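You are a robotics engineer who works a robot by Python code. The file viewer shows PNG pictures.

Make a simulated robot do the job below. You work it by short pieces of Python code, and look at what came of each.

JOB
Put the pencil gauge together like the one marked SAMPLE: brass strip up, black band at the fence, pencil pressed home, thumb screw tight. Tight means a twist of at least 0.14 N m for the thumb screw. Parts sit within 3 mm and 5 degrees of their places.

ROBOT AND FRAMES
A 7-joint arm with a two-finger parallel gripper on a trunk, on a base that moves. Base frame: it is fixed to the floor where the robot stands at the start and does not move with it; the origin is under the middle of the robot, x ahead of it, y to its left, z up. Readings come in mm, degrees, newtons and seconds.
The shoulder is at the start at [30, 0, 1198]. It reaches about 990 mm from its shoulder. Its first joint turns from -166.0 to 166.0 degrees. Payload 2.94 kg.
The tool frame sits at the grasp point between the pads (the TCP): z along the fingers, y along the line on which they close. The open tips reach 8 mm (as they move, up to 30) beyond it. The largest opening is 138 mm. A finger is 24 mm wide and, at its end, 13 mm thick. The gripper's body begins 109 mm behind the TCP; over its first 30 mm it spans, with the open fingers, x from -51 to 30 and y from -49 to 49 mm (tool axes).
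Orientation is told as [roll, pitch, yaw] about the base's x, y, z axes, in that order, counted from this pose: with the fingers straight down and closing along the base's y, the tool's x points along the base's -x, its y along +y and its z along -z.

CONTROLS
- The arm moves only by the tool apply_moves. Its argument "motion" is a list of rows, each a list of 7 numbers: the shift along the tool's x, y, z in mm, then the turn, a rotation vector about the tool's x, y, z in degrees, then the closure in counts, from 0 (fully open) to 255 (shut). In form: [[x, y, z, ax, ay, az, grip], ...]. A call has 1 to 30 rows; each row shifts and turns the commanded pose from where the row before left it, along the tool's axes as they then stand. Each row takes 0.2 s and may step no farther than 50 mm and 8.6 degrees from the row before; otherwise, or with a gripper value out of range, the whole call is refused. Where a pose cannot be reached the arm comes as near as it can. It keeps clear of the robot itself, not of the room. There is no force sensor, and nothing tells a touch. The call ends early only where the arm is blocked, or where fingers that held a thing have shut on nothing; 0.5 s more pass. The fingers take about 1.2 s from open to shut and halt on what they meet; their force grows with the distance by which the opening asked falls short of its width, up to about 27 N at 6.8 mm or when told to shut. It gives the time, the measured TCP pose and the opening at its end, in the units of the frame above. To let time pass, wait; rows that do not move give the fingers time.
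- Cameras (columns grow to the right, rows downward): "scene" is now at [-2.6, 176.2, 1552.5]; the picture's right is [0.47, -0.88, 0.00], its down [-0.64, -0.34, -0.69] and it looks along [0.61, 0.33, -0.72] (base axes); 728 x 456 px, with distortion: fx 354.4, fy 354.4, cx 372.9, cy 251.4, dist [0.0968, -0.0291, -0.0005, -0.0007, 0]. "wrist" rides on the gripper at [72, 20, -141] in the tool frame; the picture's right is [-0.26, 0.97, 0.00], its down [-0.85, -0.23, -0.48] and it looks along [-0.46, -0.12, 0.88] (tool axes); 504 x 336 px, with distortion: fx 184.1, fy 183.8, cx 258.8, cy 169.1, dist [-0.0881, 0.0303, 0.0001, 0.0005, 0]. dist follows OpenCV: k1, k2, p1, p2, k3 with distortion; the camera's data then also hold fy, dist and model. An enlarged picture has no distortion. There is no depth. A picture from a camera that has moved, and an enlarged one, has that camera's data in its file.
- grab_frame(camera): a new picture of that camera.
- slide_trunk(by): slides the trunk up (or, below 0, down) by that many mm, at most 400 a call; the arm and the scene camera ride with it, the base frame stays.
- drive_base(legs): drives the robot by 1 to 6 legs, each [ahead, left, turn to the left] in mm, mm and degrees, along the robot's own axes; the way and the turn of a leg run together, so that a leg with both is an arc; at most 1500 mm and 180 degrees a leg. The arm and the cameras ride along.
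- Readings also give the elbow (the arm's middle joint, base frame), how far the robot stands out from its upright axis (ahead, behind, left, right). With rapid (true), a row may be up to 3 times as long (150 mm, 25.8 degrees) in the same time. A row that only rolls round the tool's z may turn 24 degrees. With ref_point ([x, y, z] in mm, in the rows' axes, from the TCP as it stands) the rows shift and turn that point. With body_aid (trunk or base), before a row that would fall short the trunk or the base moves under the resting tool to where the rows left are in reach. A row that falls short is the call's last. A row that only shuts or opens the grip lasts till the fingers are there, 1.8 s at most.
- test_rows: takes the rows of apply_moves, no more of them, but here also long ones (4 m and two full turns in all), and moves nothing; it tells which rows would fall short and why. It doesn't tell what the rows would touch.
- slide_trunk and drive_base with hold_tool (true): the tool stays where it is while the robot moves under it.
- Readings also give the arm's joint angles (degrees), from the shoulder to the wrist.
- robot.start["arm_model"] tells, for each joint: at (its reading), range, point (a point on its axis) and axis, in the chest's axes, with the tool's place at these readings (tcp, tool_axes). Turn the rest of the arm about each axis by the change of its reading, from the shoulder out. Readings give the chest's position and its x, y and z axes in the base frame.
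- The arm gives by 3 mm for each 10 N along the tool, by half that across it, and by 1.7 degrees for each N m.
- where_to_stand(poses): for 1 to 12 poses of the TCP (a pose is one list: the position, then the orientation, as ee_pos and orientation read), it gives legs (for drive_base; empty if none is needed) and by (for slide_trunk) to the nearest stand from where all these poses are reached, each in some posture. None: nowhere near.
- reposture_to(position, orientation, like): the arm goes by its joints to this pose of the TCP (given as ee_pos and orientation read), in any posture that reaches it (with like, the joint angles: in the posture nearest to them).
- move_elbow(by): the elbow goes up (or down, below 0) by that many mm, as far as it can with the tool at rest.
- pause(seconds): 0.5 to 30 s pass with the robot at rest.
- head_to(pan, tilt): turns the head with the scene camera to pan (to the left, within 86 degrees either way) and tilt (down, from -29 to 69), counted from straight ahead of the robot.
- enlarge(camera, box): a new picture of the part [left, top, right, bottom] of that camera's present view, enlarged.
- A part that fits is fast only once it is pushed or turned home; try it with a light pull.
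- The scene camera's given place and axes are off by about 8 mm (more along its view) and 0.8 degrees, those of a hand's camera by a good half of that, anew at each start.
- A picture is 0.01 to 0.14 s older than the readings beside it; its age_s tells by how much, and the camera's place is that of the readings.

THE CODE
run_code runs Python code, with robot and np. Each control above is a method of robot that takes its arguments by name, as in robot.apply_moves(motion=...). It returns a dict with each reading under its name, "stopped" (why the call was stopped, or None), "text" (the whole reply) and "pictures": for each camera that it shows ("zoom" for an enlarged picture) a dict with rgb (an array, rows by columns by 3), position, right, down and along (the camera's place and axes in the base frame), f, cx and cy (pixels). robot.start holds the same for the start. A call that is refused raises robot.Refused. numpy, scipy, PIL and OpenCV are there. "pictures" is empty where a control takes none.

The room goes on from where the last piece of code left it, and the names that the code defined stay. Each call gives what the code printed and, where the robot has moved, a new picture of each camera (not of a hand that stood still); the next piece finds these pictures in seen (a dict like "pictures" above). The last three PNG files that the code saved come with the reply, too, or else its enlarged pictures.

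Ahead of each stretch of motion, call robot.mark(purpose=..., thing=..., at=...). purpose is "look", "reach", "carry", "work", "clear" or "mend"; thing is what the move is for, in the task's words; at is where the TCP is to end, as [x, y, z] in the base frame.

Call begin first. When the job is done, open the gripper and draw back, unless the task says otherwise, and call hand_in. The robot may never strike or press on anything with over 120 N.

Request:
begin()

```text
The code runs in /workdir/runs/start0.
clock: 0.0
ee_pos: [429.9, 46.0, 1161.5]
orientation: [-0.1, 0.0, 0.0]
finger_gap: 138.1
joint angles: [11.2, 6.3, 19.0, 109.2, -2.3, 64.8, 8.7]
elbow: [101.5, -3.9, 1551.5]
trunk travel left (down, up): [-418.0, 36.0]
robot x, y, heading: [2.5, -1.8, -0.1]
stands out: [481.0, 283.0, 287.0, 283.0]
chest position: [-0.3, -0.4, 1197.8]
chest axes: [[1.0, 0.0, 0.0], [0.0, 1.0, 0.0], [0.0, 0.0, 1.0]]
head pan, tilt: [28.0, 46.1]
at 0 s; pictures: scene, wrist
```

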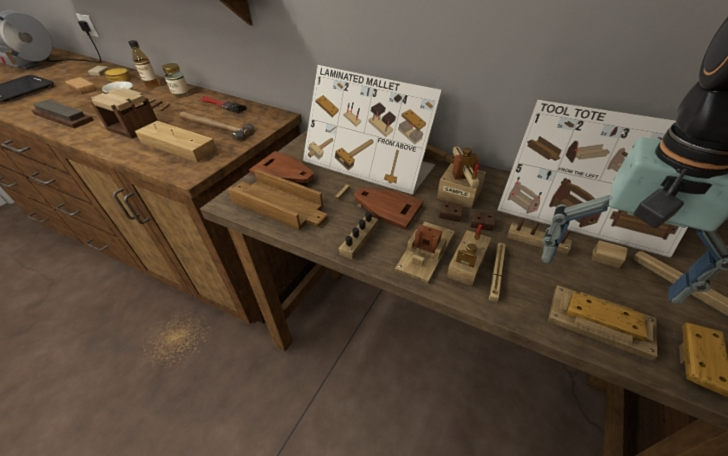

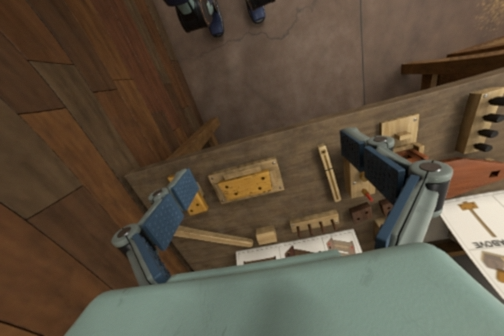

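```python
print(robot.start['text'])
print(robot.start.keys())
print(robot.start['arm_model'])
r=robot.enlarge(camera='scene', box=[380,130,540,310])
print(r['text'])
r=robot.enlarge(camera='scene', box=[420,135,510,215])
r=robot.enlarge(camera='scene', box=[390,210,520,310])
print({k:v for k,v in r['pictures']['zoom'].items() if k!='rgb'}, r['pictures']['zoom']['rgb'].shape)
```

```text
clock: 0.0
ee_pos: [429.9, 46.0, 1161.5]
orientation: [-0.1, 0.0, 0.0]
finger_gap: 138.1
joint angles: [11.2, 6.3, 19.0, 109.2, -2.3, 64.8, 8.7]
elbow: [101.5, -3.9, 1551.5]
trunk travel left (down, up): [-418.0, 36.0]
robot x, y, heading: [2.5, -1.8, -0.1]
stands out: [481.0, 283.0, 287.0, 283.0]
chest position: [-0.3, -0.4, 1197.8]
chest axes: [[1.0, 0.0, 0.0], [0.0, 1.0, 0.0], [0.0, 0.0, 1.0]]
head pan, tilt: [28.0, 46.1]
dict_keys(['stopped', 'text', 'clock', 'ee_pos', 'orientation', 'finger_gap', 'joint angles', 'elbow', 'trunk travel left (down, up)', 'robot x, y, heading', 'stands out', 'chest position', 'chest axes', 'head pan, tilt', 'pictures', 'arm_model'])
{'at': [11.15, 6.28, 18.98, 109.24, -2.26, 64.83, 8.68], 'range': [[-164.0, 164.0], [-84.0, 118.0], [-147.0, 147.0], [2.0, 147.0], [-164.0, 164.0], [-115.0, 115.0], [-172.0, 172.0]], 'point': [[30.0, 0.0, -140.0], [30.0, 0.0, 0.0], [41.6, -2.3, 107.4], [102.3, -2.9, 354.3], [217.1, 13.2, 337.6], [430.1, 45.7, 236.4], [430.1, 45.7, 166.4]], 'axis': [[0.0, 0.0, -1.0], [0.1934, 0.9811, 0.0], [0.1073, -0.0212, 0.994], [-0.1343, 0.9903, 0.0356], [0.8947, 0.1366, -0.4253], [-0.151, 0.9885, -0.0001], [0.0001, -0.0001, -1.0]], 'slides': [False, False, False, False, False, False, False], 'tcp': [430.1, 45.7, -35.6], 'tool_axes': [[-1.0, 0.0, -0.0001], [0.0, 1.0, -0.0001], [0.0001, -0.0001, -1.0]]}
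2.54 times; it has an f, cx and cy of its own
{'position': array([  -2.6,  176.2, 1552.5]), 'right': array([ 0.47  , -0.8827,  0.    ]), 'down': array([-0.6357, -0.3385, -0.6937]), 'along': array([ 0.6123,  0.3261, -0.7203]), 'f': 1610.9, 'cx': -4.4, 'cy': 187.6, 'age_s': 0.043} (453, 728, 3)
at 0 s; pictures: 002_zoom.png, 003_zoom.png, 004_zoom.png
```

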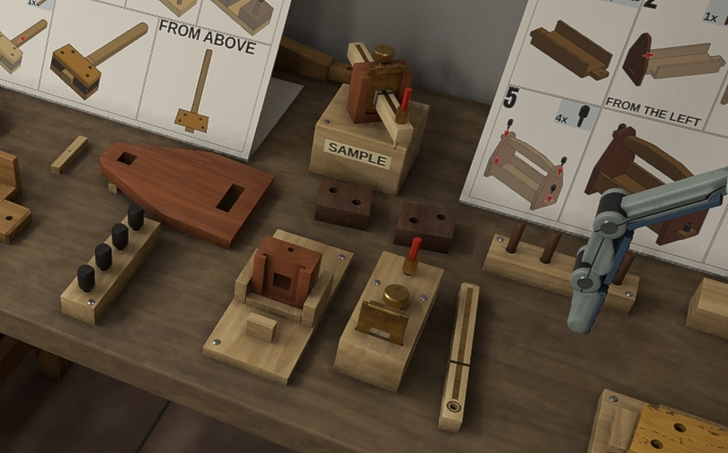

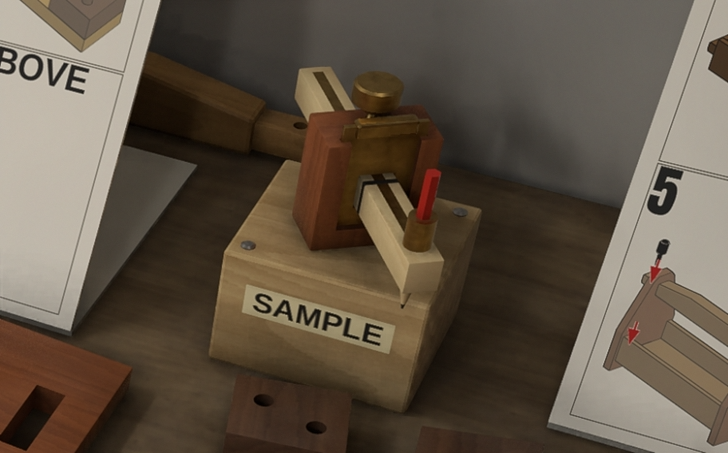

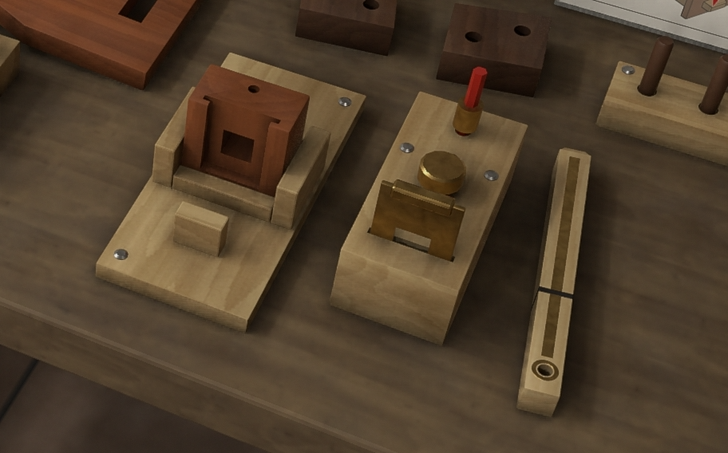

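```python
from PIL import Image
import cv2, pickle
Z={}
def zoom(name,cam,box,save=False):
    r=robot.enlarge(camera=cam, box=box)
    p=r['pictures']['zoom']; Z[name]=p
    print(name,{k:(np.round(v,4).tolist() if k!='model' else v) for k,v in p.items() if k!='rgb'})
    return p
zoom('sample','scene',[430,138,490,192])
zoom('fence','scene',[398,215,458,270])
zoom('rack','scene',[442,218,502,278])
print({k:v for k,v in robot.start['pictures']['scene'].items() if k!='rgb'})
print({k:v for k,v in robot.start['pictures']['wrist'].items() if k!='rgb'})
```

```text
sample {'position': [-2.6, 176.2, 1552.5], 'right': [0.47, -0.8827, 0.0], 'down': [-0.6357, -0.3385, -0.6937], 'along': [0.6123, 0.3261, -0.7203], 'f': 3009.7, 'cx': -367.1, 'cy': 951.1, 'age_s': 0.043}
fence {'position': [-2.6, 176.2, 1552.5], 'right': [0.47, -0.8827, 0.0], 'down': [-0.6357, -0.3385, -0.6937], 'along': [0.6123, 0.3261, -0.7203], 'f': 2925.2, 'cx': -88.8, 'cy': 299.8, 'age_s': 0.043}
rack {'position': [-2.6, 176.2, 1552.5], 'right': [0.47, -0.8827, 0.0], 'down': [-0.6357, -0.3385, -0.6937], 'along': [0.6123, 0.3261, -0.7203], 'f': 2690.2, 'cx': -381.6, 'cy': 252.3, 'age_s': 0.043}
{'position': array([  -2.6,  176.2, 1552.5]), 'right': array([ 0.47  , -0.8827,  0.    ]), 'down': array([-0.6357, -0.3385, -0.6937]), 'along': array([ 0.6123,  0.3261, -0.7203]), 'f': 354.4, 'cx': 372.9, 'cy': 251.4, 'fy': 354.4, 'dist': array([ 0.0968, -0.0291, -0.0005, -0.0007,  0.    ]), 'model': 'radial', 'age_s': 0.043}
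{'position': array([ 357.3,   64.5, 1304.1]), 'right': array([ 2.601e-01,  9.656e-01, -4.000e-04]), 'down': array([ 0.849 , -0.2285,  0.4763]), 'along': array([ 0.4599, -0.1242, -0.8792]), 'f': 184.1, 'cx': 258.8, 'cy': 169.1, 'fy': 183.8, 'dist': array([-0.0881,  0.0303,  0.0001,  0.0005,  0.    ]), 'model': 'radial', 'age_s': 0.038}
at 0 s; pictures: 005_zoom.png, 006_zoom.png, 007_zoom.png
```

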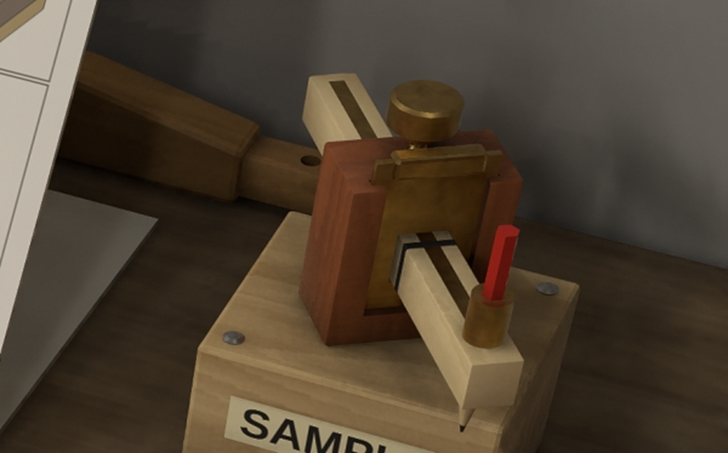

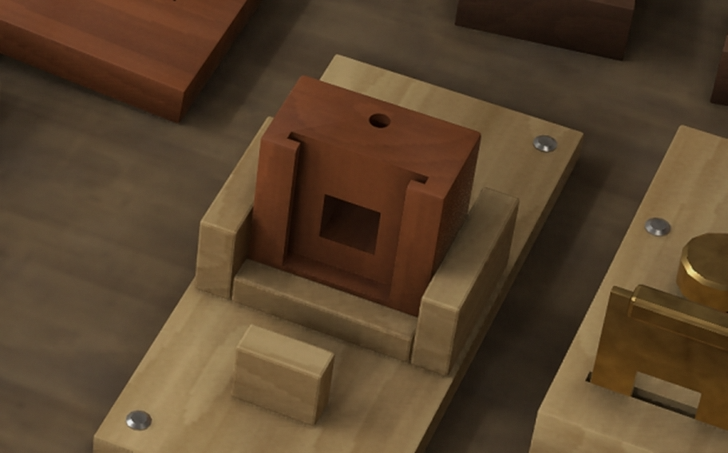

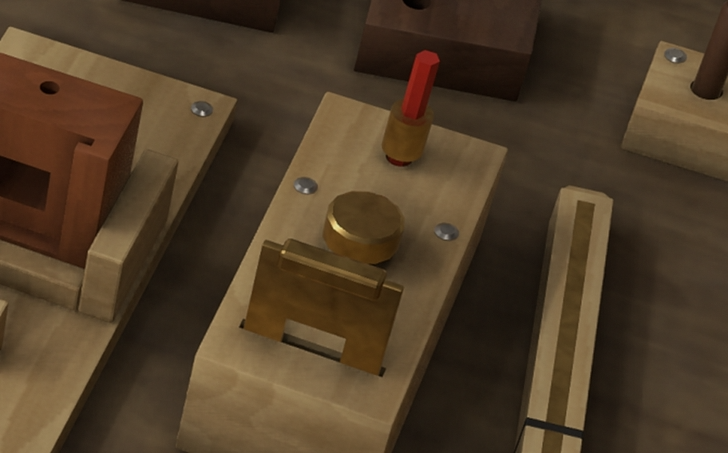

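```python
zoom('w0a','wrist',[300,105,440,225])
zoom('w0b','wrist',[305,140,375,210])
zoom('beam','scene',[465,238,531,306])
```

```text
w0a {'position': [357.3, 64.5, 1304.1], 'right': [0.2601, 0.9656, -0.0004], 'down': [0.849, -0.2285, 0.4763], 'along': [0.4599, -0.1242, -0.8792], 'f': 477.2, 'cx': -51.8, 'cy': 177.2, 'age_s': 0.038}
w0b {'position': [357.3, 64.5, 1304.1], 'right': [0.2601, 0.9656, -0.0004], 'down': [0.849, -0.2285, 0.4763], 'along': [0.4599, -0.1242, -0.8792], 'f': 841.2, 'cx': -129.1, 'cy': 137.6, 'age_s': 0.038}
beam {'position': [-2.6, 176.2, 1552.5], 'right': [0.47, -0.8827, 0.0], 'down': [-0.6357, -0.3385, -0.6937], 'along': [0.6123, 0.3261, -0.7203], 'f': 2382.5, 'cx': -465.7, 'cy': 89.2, 'age_s': 0.043}
at 0 s; pictures: 008_zoom.png, 009_zoom.png, 010_zoom.png
```

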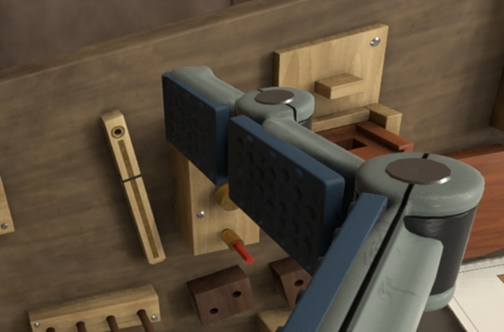

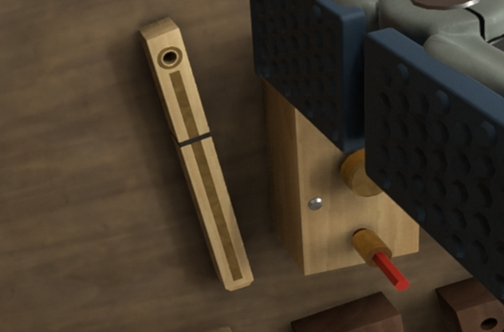

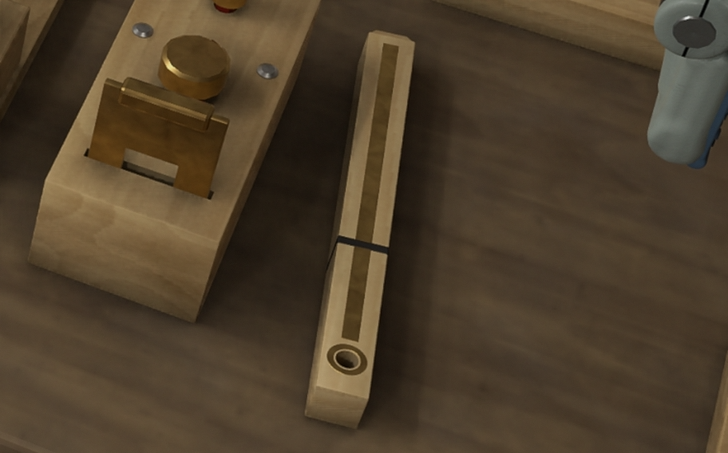

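```python
def ray(p,u,v):
    if 'dist' in p and p.get('dist') is not None:
        K=np.array([[p['f'],0,p['cx']],[0,p.get('fy',p['f']),p['cy']],[0,0,1]])
        x,y=cv2.undistortPoints(np.array([[[u,v]]],float),K,np.array(p['dist'],float))[0,0]
    else:
        x=(u-p['cx'])/p['f']; y=(v-p['cy'])/p['f']
    d=x*np.array(p['right'])+y*np.array(p['down'])+np.array(p['along'])
    return np.array(p['position'],float), d/np.linalg.norm(d)
def tri(*obs):
    A=np.zeros((3,3));b=np.zeros(3);R=[]
    for p,u,v in obs:
        if isinstance(p,str): p=Z[p]
        o,d=ray(p,u,v);M=np.eye(3)-np.outer(d,d);A+=M;b+=M@o;R.append((o,M))
    X=np.linalg.solve(A,b)
    return np.round(X,1),[round(float(np.linalg.norm(M@(X-o))),1) for o,M in R]
def onz(p,u,v,z):
    if isinstance(p,str): p=Z[p]
    o,d=ray(p,u,v);return o+d*(z-o[2])/d[2]
def proj(p,X):
    if isinstance(p,str): p=Z[p]
    X=np.atleast_2d(np.array(X,float))-p['position']
    c=np.stack([X@p['right'],X@p['down'],X@p['along']],1)
    if 'dist' in p and p.get('dist') is not None:
        K=np.array([[p['f'],0,p['cx']],[0,p.get('fy',p['f']),p['cy']],[0,0,1]])
        return cv2.projectPoints(c,np.zeros(3),np.zeros(3),K,np.array(p['dist'],float))[0][:,0]
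    return np.stack([c[:,0]/c[:,2]*p['f']+p['cx'],c[:,1]/c[:,2]*p['f']+p['cy']],1)
print('beam hole',tri(('beam',346.5,359),('w0b',170,57)))
print('band',tri(('beam',363,245.5),('w0b',195,140)))
print('strip end',tri(('beam',390.5,44),('w0b',237,279)))
print('rack screw R',tri(('rack',446.5,231),('w0b',316,203)))
print('pencil top',tri(('rack',427,57),('w0b',402,285)))
print('jig screw',tri(('fence',138,420),('w0a',375,41.5)))
```

```text
beam hole (array([554.7, 165.6, 916.8]), [0.2, 0.2])
band (array([604.7, 173.4, 918.5]), [0.4, 0.4])
strip end (array([701.7, 188.9, 922.3]), [2.0, 2.0])
rack screw R (array([643.1, 223.7, 944.3]), [2.1, 2.1])
pencil top (array([675.6, 247.8, 980.5]), [3.1, 3.1])
jig screw (array([539.2, 387.8, 898.4]), [1.8, 1.8])
at 0 s; pictures: none, as the robot has not moved
```

```python
np.set_printoptions(precision=2,suppress=True)
def show(name,box=None,s=2,out='v.png',pts=None,lines=None,gain=1.0):
    p=Z[name] if isinstance(name,str) else name
    im=p['rgb']
    if box is None: box=[0,0,im.shape[1],im.shape[0]]
    l,t,r,b=box
    c=np.clip(im[t:b,l:r].astype(float)*gain,0,255).astype(np.uint8)
    c=cv2.resize(c,None,fx=s,fy=s,interpolation=cv2.INTER_CUBIC)
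    T=lambda q:(int(round(((q[0]-l+.5)*s-.5)*16)),int(round(((q[1]-t+.5)*s-.5)*16)))
    step=50 if (r-l)>300 else (20 if r-l>120 else 10)
    for x in range((l//step+1)*step,r,step):
        X=int((x-l+.5)*s);cv2.line(c,(X,0),(X,8),(255,255,0),1);cv2.putText(c,str(x),(X-12,20),0,.38,(255,255,0),1)
    for y in range((t//step+1)*step,b,step):
        Y=int((y-t+.5)*s);cv2.line(c,(0,Y),(8,Y),(255,255,0),1);cv2.putText(c,str(y),(10,Y+4),0,.38,(255,255,0),1)
    if pts is not None:
        for q in proj(p,pts): cv2.circle(c,T(q),40,(0,255,0),1,cv2.LINE_AA,4)
    if lines is not None:
        for L in lines:
            q=proj(p,L)
            for a,b_ in zip(q[:-1],q[1:]): cv2.line(c,T(a),T(b_),(0,255,255),1,cv2.LINE_AA,4)
    Image.fromarray(c).save(out)
show('fence',[180,50,540,400],3,'a.png',gain=1.6)
show('rack',[200,30,520,400],3,'b.png',gain=1.6)
show('sample',[270,60,560,440],3,'c.png',gain=1.8)
```

```text
at 0 s; pictures: a.png, b.png, c.png
```

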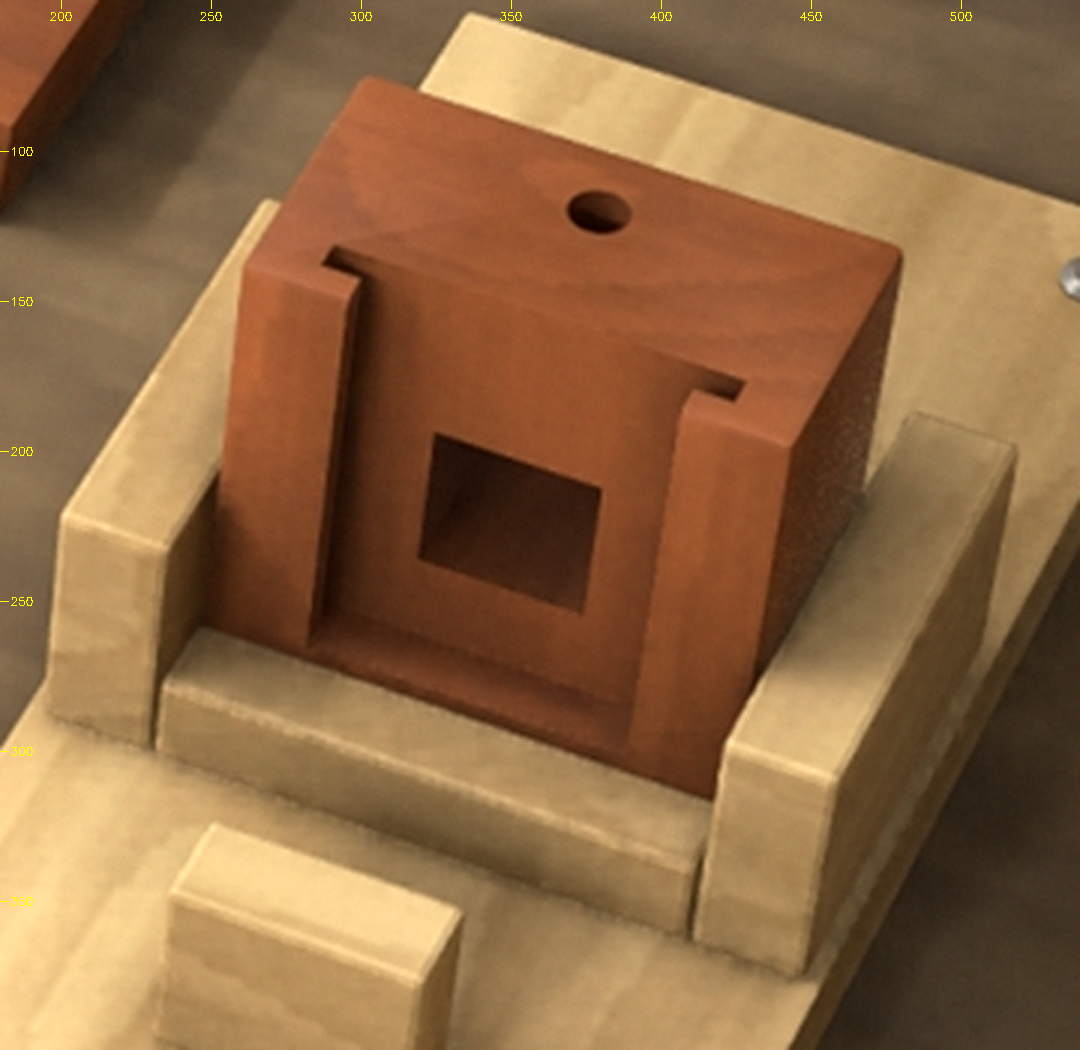

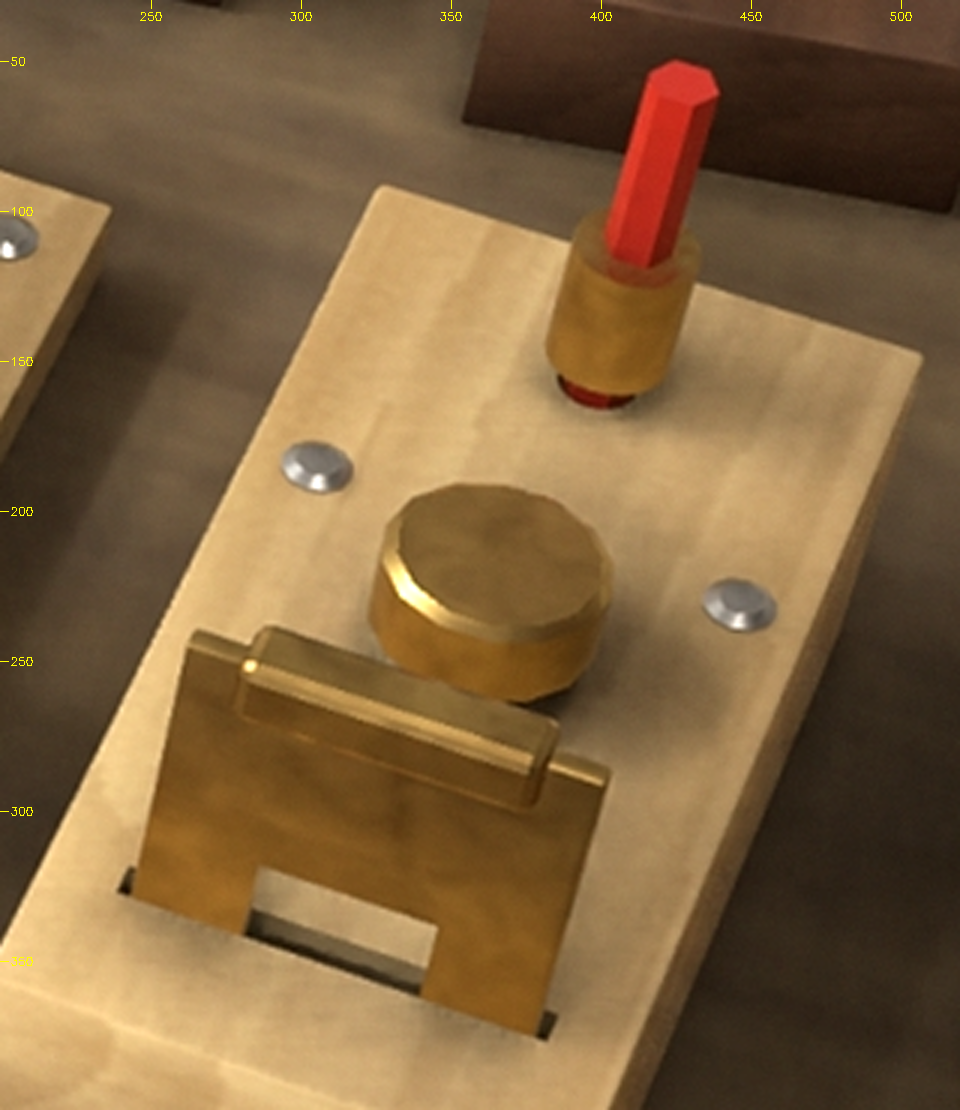

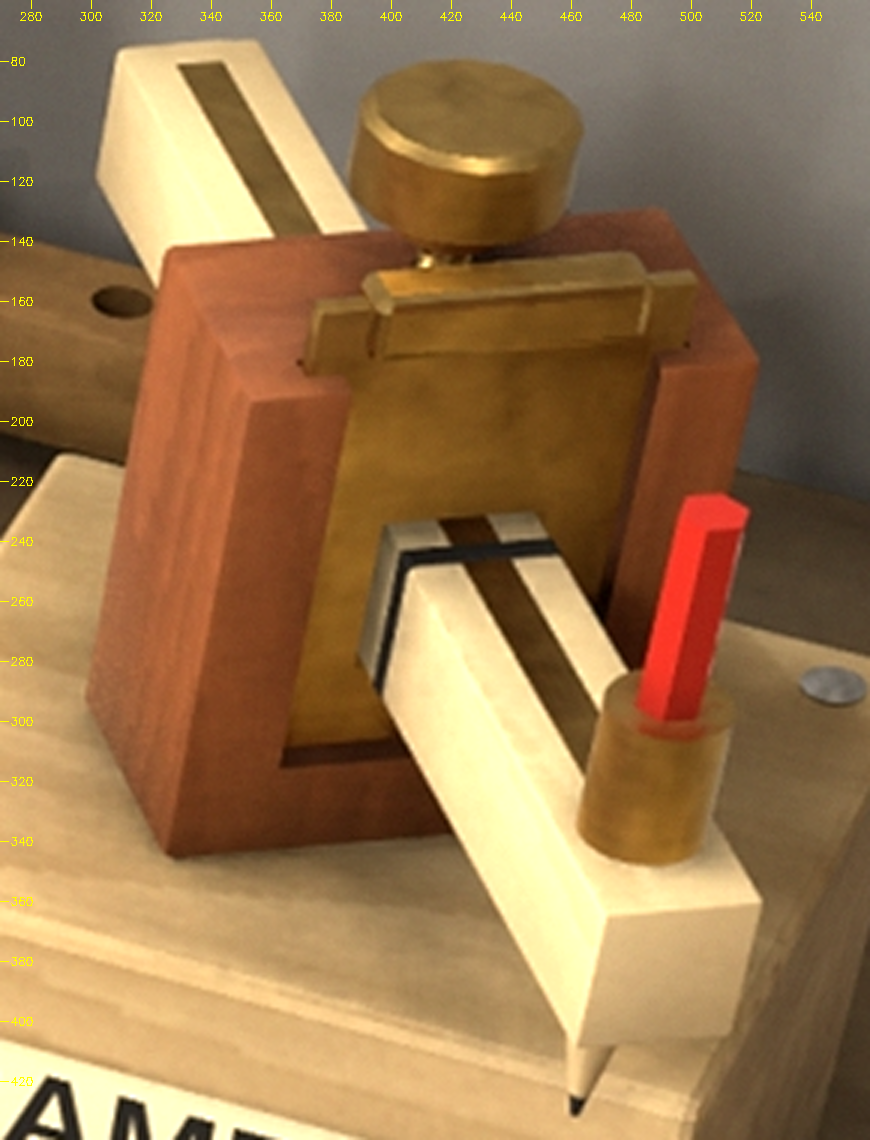

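```python
def height(p,ub,vb,zb,ut,vt):
    B=onz(p,ub,vb,zb); o,d=ray(Z[p] if isinstance(p,str) else p,ut,vt)
    t=(B[:2]-o[:2])@d[:2]/(d[:2]@d[:2]); return B,o+t*d
def c2(l,t,s): return lambda x,y:((x+.5)/s-.5+l,(y+.5)/s-.5+t)
A=c2(180,50,3);B=c2(200,30,3);C=c2(270,60,3)
zoom('parts','scene',[390,210,520,310])
print('beam h',height('beam',357,429,900,365,399))
print('rack h',height('beam',196,321,900,219,237))
print('jig h',height('parts',247,332,900,249,320))
for nm,q in dict(fl=(97,265),fr=(249,320),br=(367,95),bl=(230,53)).items(): print('jig',nm,onz('parts',*q,910))
print('wall',height('fence',*A(801,975),910,*A(835,780)))
print('lip',height('fence',*A(157,752),910,*A(166,686)))
print('rest',height('fence',315,423,910,320,377))
for z in (965,970,975):
  print(z)
  for nm,q in dict(fl=(246,262),fr=(793,447),br=(903,249),bl=(366,74),hole=(599,212),slotLb=(335,246),slotLf=(322,264),slotRb=(746,381),slotRf=(736,401),lipL=(348,295),lipR=(683,409)).items(): print('  fence',nm,onz('fence',*A(*q),z))
for nm,q in dict(fl=(200,626),fr=(714,800)).items(): print('lip',onz('fence',*A(*q),920))
```

```text
parts {'position': [-2.6, 176.2, 1552.5], 'right': [0.47, -0.8827, 0.0], 'down': [-0.6357, -0.3385, -0.6937], 'along': [0.6123, 0.3261, -0.7203], 'f': 1610.9, 'cx': -4.4, 'cy': 187.6, 'age_s': 0.043}
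beam h (array([542.13, 154.71, 900.  ]), array([542.18, 156.02, 915.82]))
rack h (array([561.44, 215.97, 900.  ]), array([561.35, 217.17, 944.42]))
jig h (array([521.63, 307.95, 900.  ]), array([521.62, 308.02, 909.77]))
jig fl [518.59 392.98 910.  ]
jig fr [521.43 307.98 910.  ]
jig br [712.4  310.33 910.  ]
jig bl [709.23 395.38 910.  ]
wall (array([591.16, 311.88, 910.  ]), array([591.07, 312.25, 937.88]))
lip (array([589.33, 380.64, 910.  ]), array([589.38, 380.5 , 919.62]))
rest (array([554.94, 339.07, 910.  ]), array([554.79, 339.58, 929.86]))
965
  fence fl [604.12 382.33 965.  ]
  fence fr [604.78 325.56 965.  ]
  fence br [636.22 326.04 965.  ]
  fence bl [635.3  382.68 965.  ]
  fence hole [627.18 354.43 965.  ]
  fence slotLb [610.36 375.52 965.  ]
  fence slotLf [607.36 375.63 965.  ]
  fence slotRb [611.29 332.87 965.  ]
  fence slotRf [608.21 332.71 965.  ]
  fence lipL [604.44 371.65 965.  ]
  fence lipR [604.76 336.83 965.  ]
970
  fence fl [598.95 380.58 970.  ]
  fence fr [599.62 324.29 970.  ]
  fence br [630.78 324.76 970.  ]
  fence bl [629.87 380.93 970.  ]
  fence hole [621.82 352.91 970.  ]
  fence slotLb [605.14 373.82 970.  ]
  fence slotLf [602.17 373.94 970.  ]
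  fence slotRb [606.07 331.54 970.  ]
  fence slotRf [603.01 331.38 970.  ]
  fence lipL [599.27 369.98 970.  ]
  fence lipR [599.59 335.46 970.  ]
975
  fence fl [593.79 378.83 975.  ]
  fence fr [594.45 323.02 975.  ]
  fence br [625.34 323.49 975.  ]
  fence bl [624.44 379.17 975.  ]
  fence hole [616.46 351.4  975.  ]
  fence slotLb [599.93 372.13 975.  ]
  fence slotLf [596.98 372.24 975.  ]
  fence slotRb [600.85 330.21 975.  ]
  fence slotRf [597.81 330.05 975.  ]
  fence lipL [594.11 368.32 975.  ]
  fence lipR [594.42 334.09 975.  ]
lip [598.47 380.75 920.  ]
lip [600.09 325.85 920.  ]
at 0 s; pictures: 011_zoom.png
```

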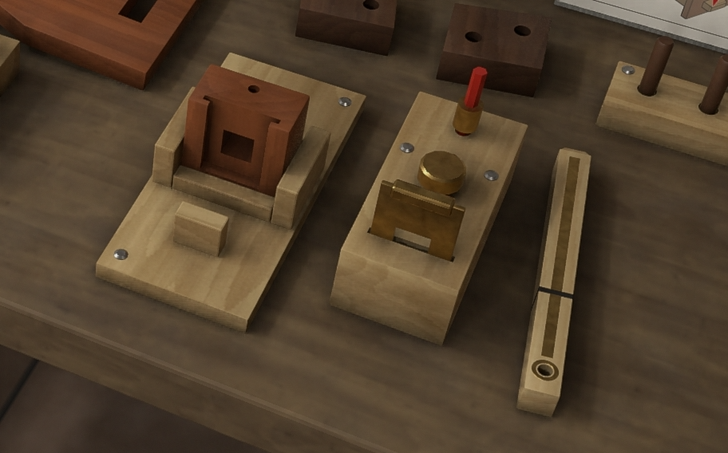

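```python
def onplane(p,u,v,P0,n):
    o,d=ray(Z[p] if isinstance(p,str) else p,u,v); n=np.array(n,float); return o+d*((np.array(P0)-o)@n)/(d@n)
zr=944.5
for nm,q in dict(slotLf=(117,890),slotLb=(128,868),slotRf=(546,1040),slotRb=(558,1015),bl=(380,185),br=(922,355),sL=(317,466),sR=(739,604),pen=(597,383)).items(): print('rack',nm,onz('rack',*B(*q),zr))
print('rack front',onz('beam',46,181,zr),onz('beam',219,237,zr))
a=onz('rack',*B(133,897),zr);b=onz('rack',*B(534,1035),zr);n=np.cross(b-a,[0,0,1]);n/=np.linalg.norm(n);print(a,b,n)
for nm,q in dict(tl=(189,645),tr=(607,786),hl=(259,866),hr=(439,927),tabTL=(246,665),tabTR=(540,765),tabBL=(240,715),tabBR=(535,812)).items(): print('plate',nm,onplane('rack',*B(*q),a,n))
# fence face
a=onz('fence',*A(335,246),970);b=onz('fence',*A(746,381),970);n=np.cross(b-a,[0,0,1]);n/=np.linalg.norm(n)
for nm,q in dict(tl=(436,433),tr=(602,489),br=(583,614),bl=(419,556),floorL=(330,614),floorR=(625,712)).items(): print('fence hole',nm,onplane('fence',*A(*q),a,n))
# rack centre plane
c0=(onz('rack',*B(317,466),zr+.5)+onz('rack',*B(739,604),zr+.5))/2;print(c0)
c1=(onz('rack',*B(380,185),zr)+onz('rack',*B(922,355),zr))/2;n=np.cross(c1-c0,[0,0,1]);n/=np.linalg.norm(n)
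for nm,q in dict(knobtop=(498,555),pentop=(683,82)).items(): print(nm,onplane('rack',*B(*q),c0,n),[onz('rack',*B(*q),z) for z in (960,965,970,985,990)])
# sample
for zs in (950,960,970):
    print(zs,height('sample',*C(170,857),zs,*C(250,403)))
```

```text
rack slotLf [575.62 269.34 944.5 ]
rack slotLb [579.06 269.35 944.5 ]
rack slotRf [576.35 224.73 944.5 ]
rack slotRb [580.17 224.66 944.5 ]
rack bl [690.69 278.37 944.5 ]
rack br [692.02 217.99 944.5 ]
rack sL [644.56 270.63 944.5 ]
rack sR [645.47 224.88 944.5 ]
rack pen [671.15 247.88 944.5 ]
rack front [557.97 276.7  944.5 ] [561.27 217.16 944.5 ]
[575.46 267.58 944.5 ] [576.43 225.99 944.5 ] [-1.   -0.02  0.  ]
plate tl [575.44 268.21 981.08]
plate tr [576.43 226.31 980.87]
plate hl [575.73 256.25 954.72]
plate hr [576.16 237.77 954.78]
plate tabTL [575.58 262.4  980.95]
plate tabTR [576.27 232.89 980.69]
plate tabBL [575.6  261.76 974.12]
plate tabBR [576.29 232.08 974.38]
fence hole tl [605.42 361.16 950.17]
fence hole tr [605.8  343.77 950.1 ]
fence hole br [605.8  343.65 932.76]
fence hole bl [605.42 361.11 933.08]
fence hole floorL [605.24 369.46 921.05]
fence hole floorR [605.93 337.82 921.47]
[644.48 247.69 945.  ]
knobtop [622.99 247.47 961.16] [array([624.21, 247.61, 960.  ]), array([618.92, 247.01, 965.  ]), array([613.63, 246.41, 970.  ]), array([597.76, 244.6 , 985.  ]), array([592.47, 244.  , 990.  ])]
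pentop [670.69 247.97 988.52] [array([704.73, 251.6 , 960.  ]), array([698.76, 250.96, 965.  ]), array([692.79, 250.32, 970.  ]), array([674.88, 248.41, 985.  ]), array([668.92, 247.78, 990.  ])]
950 (array([877.82, 374.23, 950.  ]), array([ 877.59,  375.25, 1009.46]))
960 (array([863.21, 370.94, 960.  ]), array([ 862.99,  371.94, 1018.47]))
970 (array([848.6 , 367.66, 970.  ]), array([ 848.38,  368.64, 1027.49]))
at 0 s; pictures: none, as the robot has not moved
```

```python
s0=robot.start['pictures']['scene'];Z['s0']=s0;Z['w0']=robot.start['pictures']['wrist']
for q in [(201,209),(400,283),(728,408)]: print(onz(s0,*q,900))
print(onz(s0,285,350,0),onz(s0,614,450,300))
print(robot.where_to_stand(poses=[[577,247,1000,0,0,90],[604,352,1070,0,0,90],[580,170,930,0,0,9],[671,248,1060,0,0,0],[622,353,1050,0,0,150],[622,353,1010,0,0,-150]])['text'])
# sharp reference tiles from this stand
zoom('s0_jigfront','scene',[388,240,448,290])
zoom('s0_mid','scene',[392,212,512,288])
zoom('s0_right','scene',[500,215,620,290])
zoom('s0_left','scene',[320,200,440,275])
```

```text
[470.74 976.9  900.  ]
[490.96 366.85 900.  ]
[ 509.11 -240.11  900.  ]
[547.09 941.75   0.  ] [ 661.15 -312.64  300.  ]
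legs: [[150.0, 75.0, 0.0]]
by: 0.0
s0_jigfront {'position': [-2.6, 176.2, 1552.5], 'right': [0.47, -0.8827, 0.0], 'down': [-0.6357, -0.3385, -0.6937], 'along': [0.6123, 0.3261, -0.7203], 'f': 3216.2, 'cx': -44.0, 'cy': 103.4, 'age_s': 0.043}
s0_mid {'position': [-2.6, 176.2, 1552.5], 'right': [0.47, -0.8827, 0.0], 'down': [-0.6357, -0.3385, -0.6937], 'along': [0.6123, 0.3261, -0.7203], 'f': 2116.3, 'cx': -103.1, 'cy': 234.8, 'age_s': 0.043}
s0_right {'position': [-2.6, 176.2, 1552.5], 'right': [0.47, -0.8827, 0.0], 'down': [-0.6357, -0.3385, -0.6937], 'along': [0.6123, 0.3261, -0.7203], 'f': 2170.2, 'cx': -750.5, 'cy': 219.8, 'age_s': 0.043}
s0_left {'position': [-2.6, 176.2, 1552.5], 'right': [0.47, -0.8827, 0.0], 'down': [-0.6357, -0.3385, -0.6937], 'along': [0.6123, 0.3261, -0.7203], 'f': 2147.8, 'cx': 321.3, 'cy': 310.5, 'age_s': 0.043}
at 0 s; pictures: scene, wrist, 014_zoom.png, 015_zoom.png, 016_zoom.png
```

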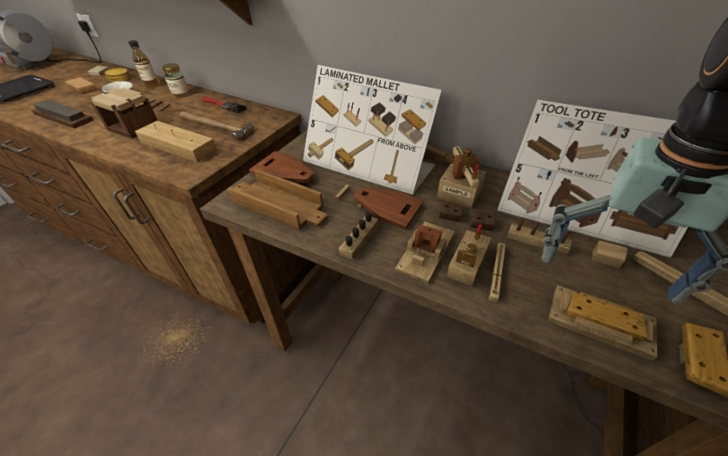

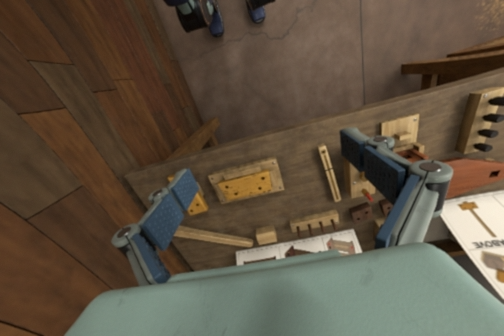

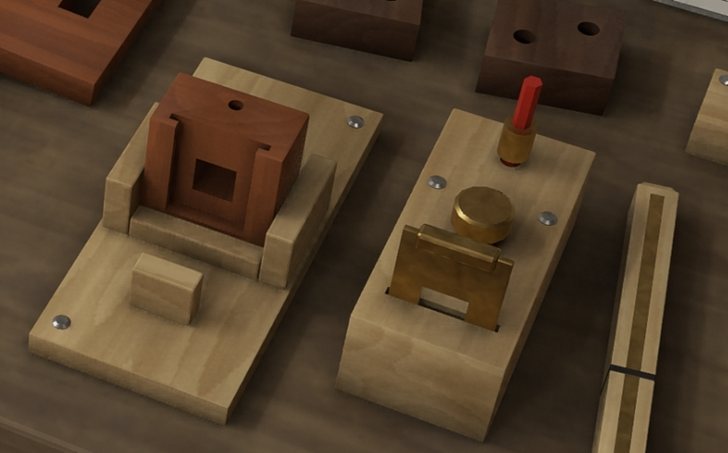

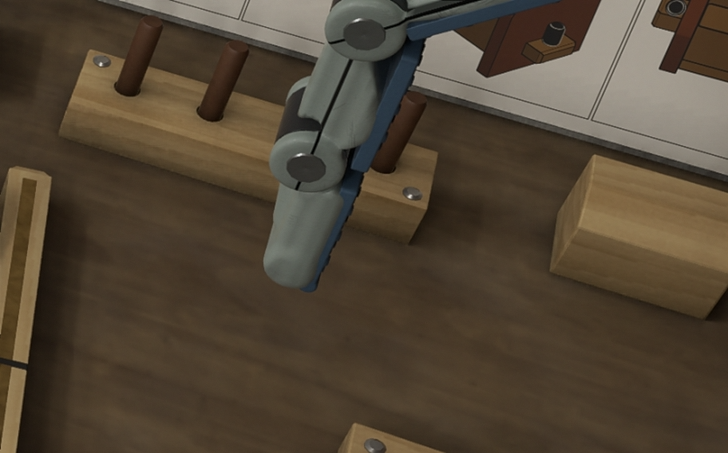

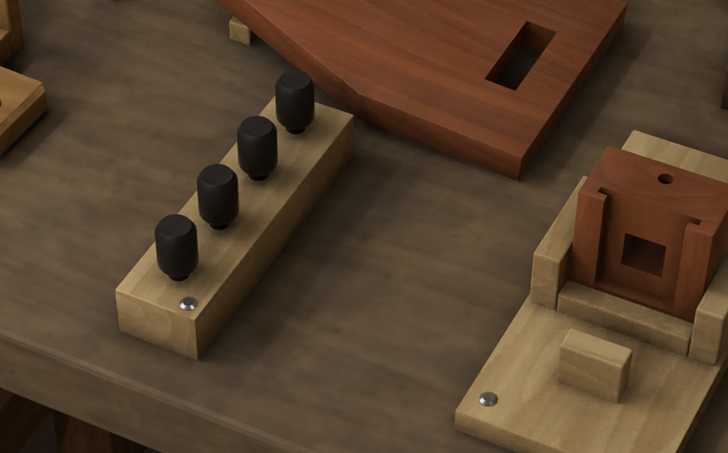

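```python
import time
from scipy.spatial.transform import Rotation as Rot
last=robot.start
def mosaic(name,cam,box,mag=6):
    g=robot.grab_frame(camera=cam); p=g['pictures'][cam]
    H,W=p['rgb'].shape[:2]; f=p['f']*mag
    K=np.array([[p['f'],0,p['cx']],[0,p['fy'],p['cy']],[0,0,1]])
    l,t,r,b=box
    n=cv2.undistortPoints(np.array([[[l,t]],[[r,t]],[[l,b]],[[r,b]]],float),K,p['dist'])[:,0]
    x0,y0=n.min(0);x1,y1=n.max(0)
    w,h=int((x1-x0)*f),int((y1-y0)*f);cx,cy=-x0*f,-y0*f
    acc=np.zeros((h,w,3),np.float32);wt=np.zeros((h,w),np.float32)
    tw,th=W/mag,H/mag
    nx=max(1,int(np.ceil((r-l-tw)/(tw*.88)))+1);ny=max(1,int(np.ceil((b-t-th)/(th*.88)))+1)
    for X in np.linspace(l,max(l,r-tw),nx):
        for Y in np.linspace(t,max(t,b-th),ny):
            z=robot.enlarge(camera=cam,box=[int(X),int(Y),min(W,int(X+tw)),min(H,int(Y+th))])['pictures']['zoom']
            s=f/z['f'];M=np.array([[s,0,cx-s*z['cx']],[0,s,cy-s*z['cy']]])
            hh,ww=z['rgb'].shape[:2]
            m=np.minimum.outer(np.minimum(np.arange(hh),np.arange(hh)[::-1]),np.minimum(np.arange(ww),np.arange(ww)[::-1])).astype(np.float32)
            m=np.clip(m-2,0,20)
            mm=cv2.warpAffine(m,M,(w,h));acc+=cv2.warpAffine(z['rgb'].astype(np.float32),M,(w,h),flags=cv2.INTER_CUBIC)*mm[...,None];wt+=mm
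    o=dict(rgb=np.clip(acc/np.maximum(wt,1e-6)[...,None],0,255).astype(np.uint8),f=f,cx=cx,cy=cy,cam=cam,ee=(last['ee_pos'],last['orientation']),joints=last['joint angles'],chest=last['chest position'])
    for k in ('position','right','down','along'): o[k]=np.array(z[k]);o[k+'0']=np.array(z[k])
    Z[name]=o; return o
t0=time.time()
mosaic('S0','scene',[325,130,680,365]);print(time.time()-t0)
mosaic('W0','wrist',[195,85,504,250]);print(time.time()-t0)
robot.mark(purpose='reach',thing='pencil gauge parts',at=[530,216,1161])
last=robot.drive_base(legs=[[100,170,0]]);print(last['text'])
Image.fromarray(Z['W0']['rgb']).save('a.png')
```

```text
15.479000568389893
27.55754566192627
clock: 2.2
ee_pos: [530.1, 214.0, 1161.7]
orientation: [-0.1, 0.0, 0.1]
finger_gap: 138.1
joint angles: [11.1, 6.3, 19.0, 109.2, -2.3, 64.8, 8.7]
elbow: [204.4, 165.4, 1551.5]
trunk travel left (down, up): [-418.0, 36.0]
robot x, y, heading: [99.6, 167.9, -0.0]
stands out: [481.0, 283.0, 286.0, 283.0]
chest position: [99.7, 168.0, 1198.6]
chest axes: [[1.0, 0.0015, 0.0001], [-0.0015, 1.0, 0.0002], [-0.0001, -0.0002, 1.0]]
head pan, tilt: [28.0, 46.1]
at 2 s; pictures: scene, wrist, a.png
```

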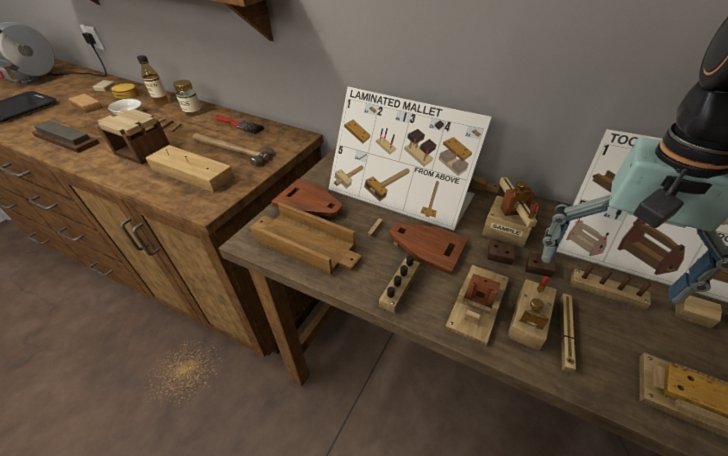

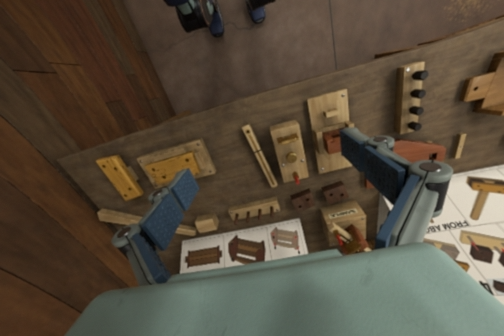

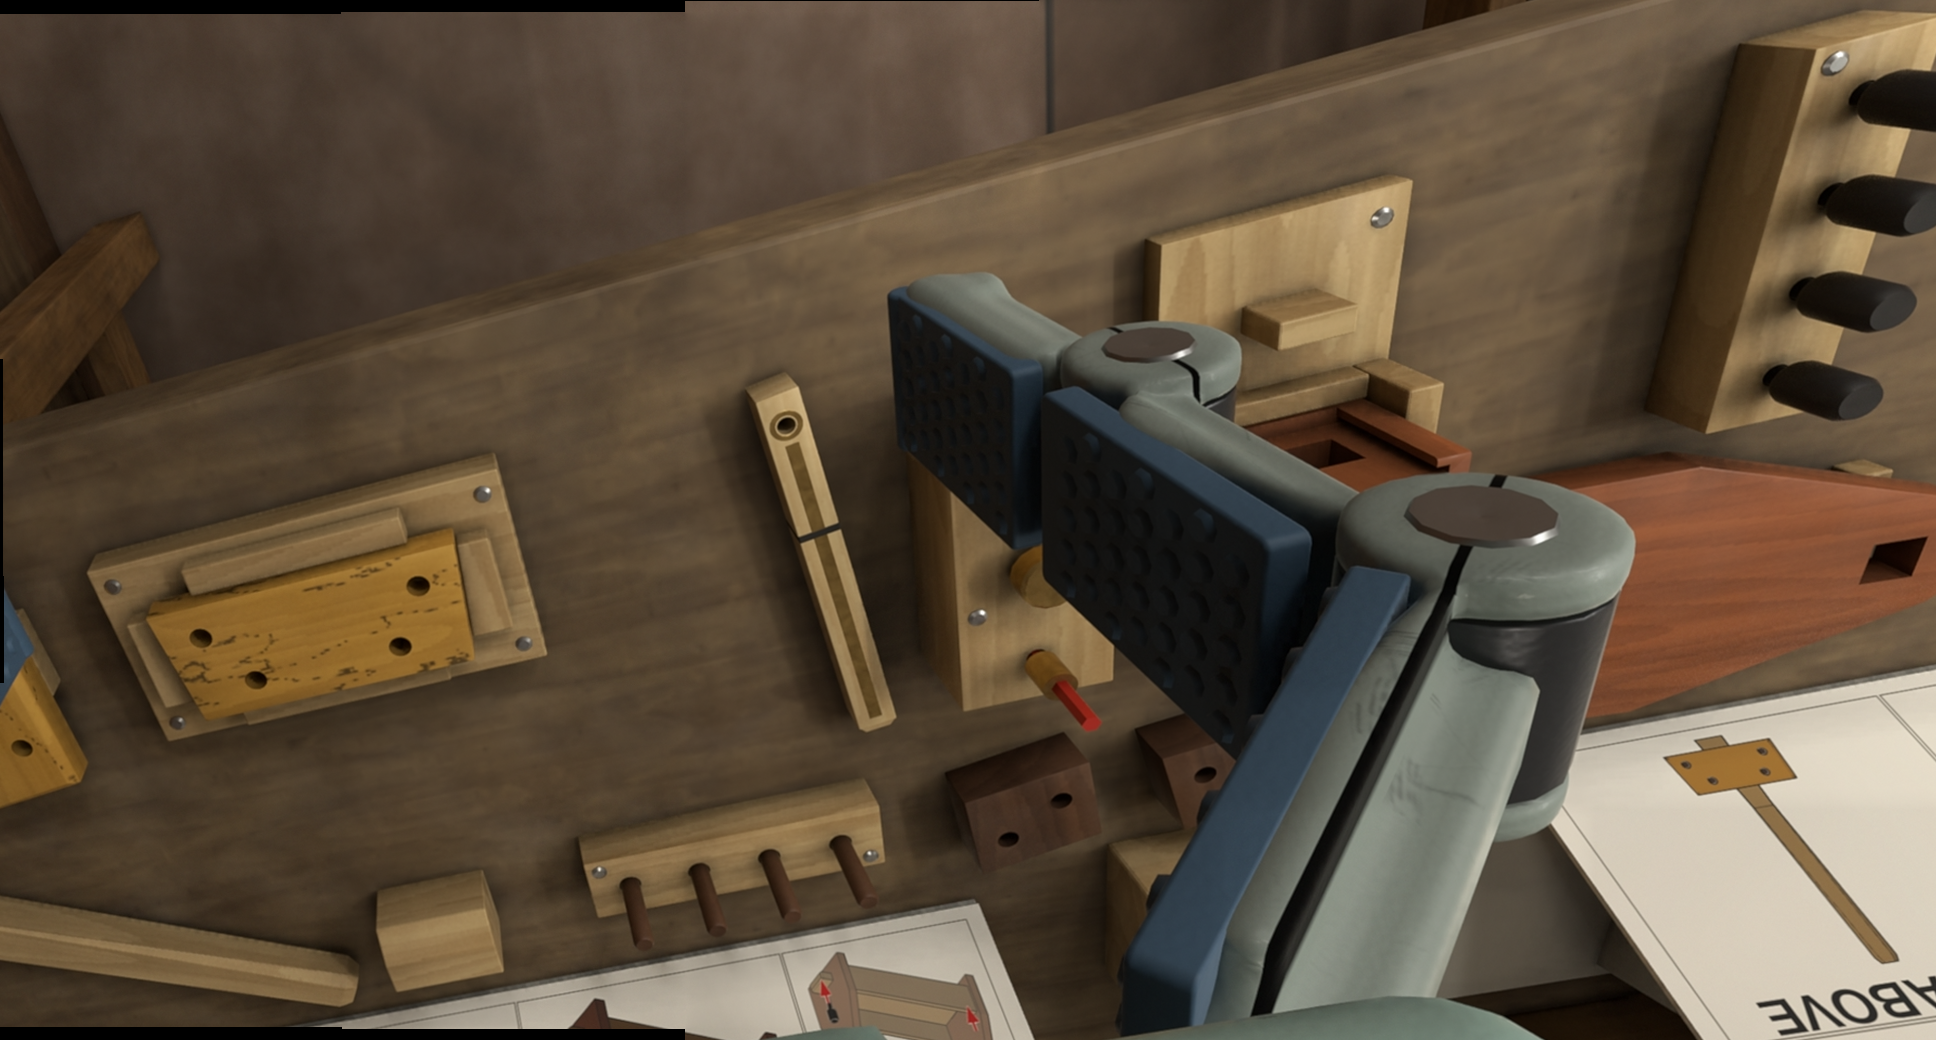

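```python
mosaic('S1','scene',[375,170,728,440])
mosaic('W1','wrist',[125,55,430,260])
Image.fromarray(Z['W1']['rgb']).save('a.png')
Image.fromarray(Z['S1']['rgb']).save('b.png')
Image.fromarray(Z['S0']['rgb']).save('c.png')
for k in ('S0','S1','W0','W1'): print(k,Z[k]['rgb'].shape,Z[k]['position'],Z[k]['right'],Z[k]['along'])
```

```text
S0 (1393, 2030, 3) [  -2.6  176.2 1552.5] [ 0.47 -0.88  0.  ] [ 0.61  0.33 -0.72]
S1 (1591, 1991, 3) [  96.9  344.2 1552.5] [ 0.47 -0.88 -0.  ] [ 0.61  0.33 -0.72]
W0 (1040, 1936, 3) [ 357.3   64.5 1304.1] [ 0.26  0.97 -0.  ] [ 0.46 -0.12 -0.88]
W1 (1314, 1949, 3) [ 458.1  233.3 1303.3] [ 0.26  0.97 -0.  ] [ 0.46 -0.13 -0.88]
at 2 s; pictures: a.png, b.png
```

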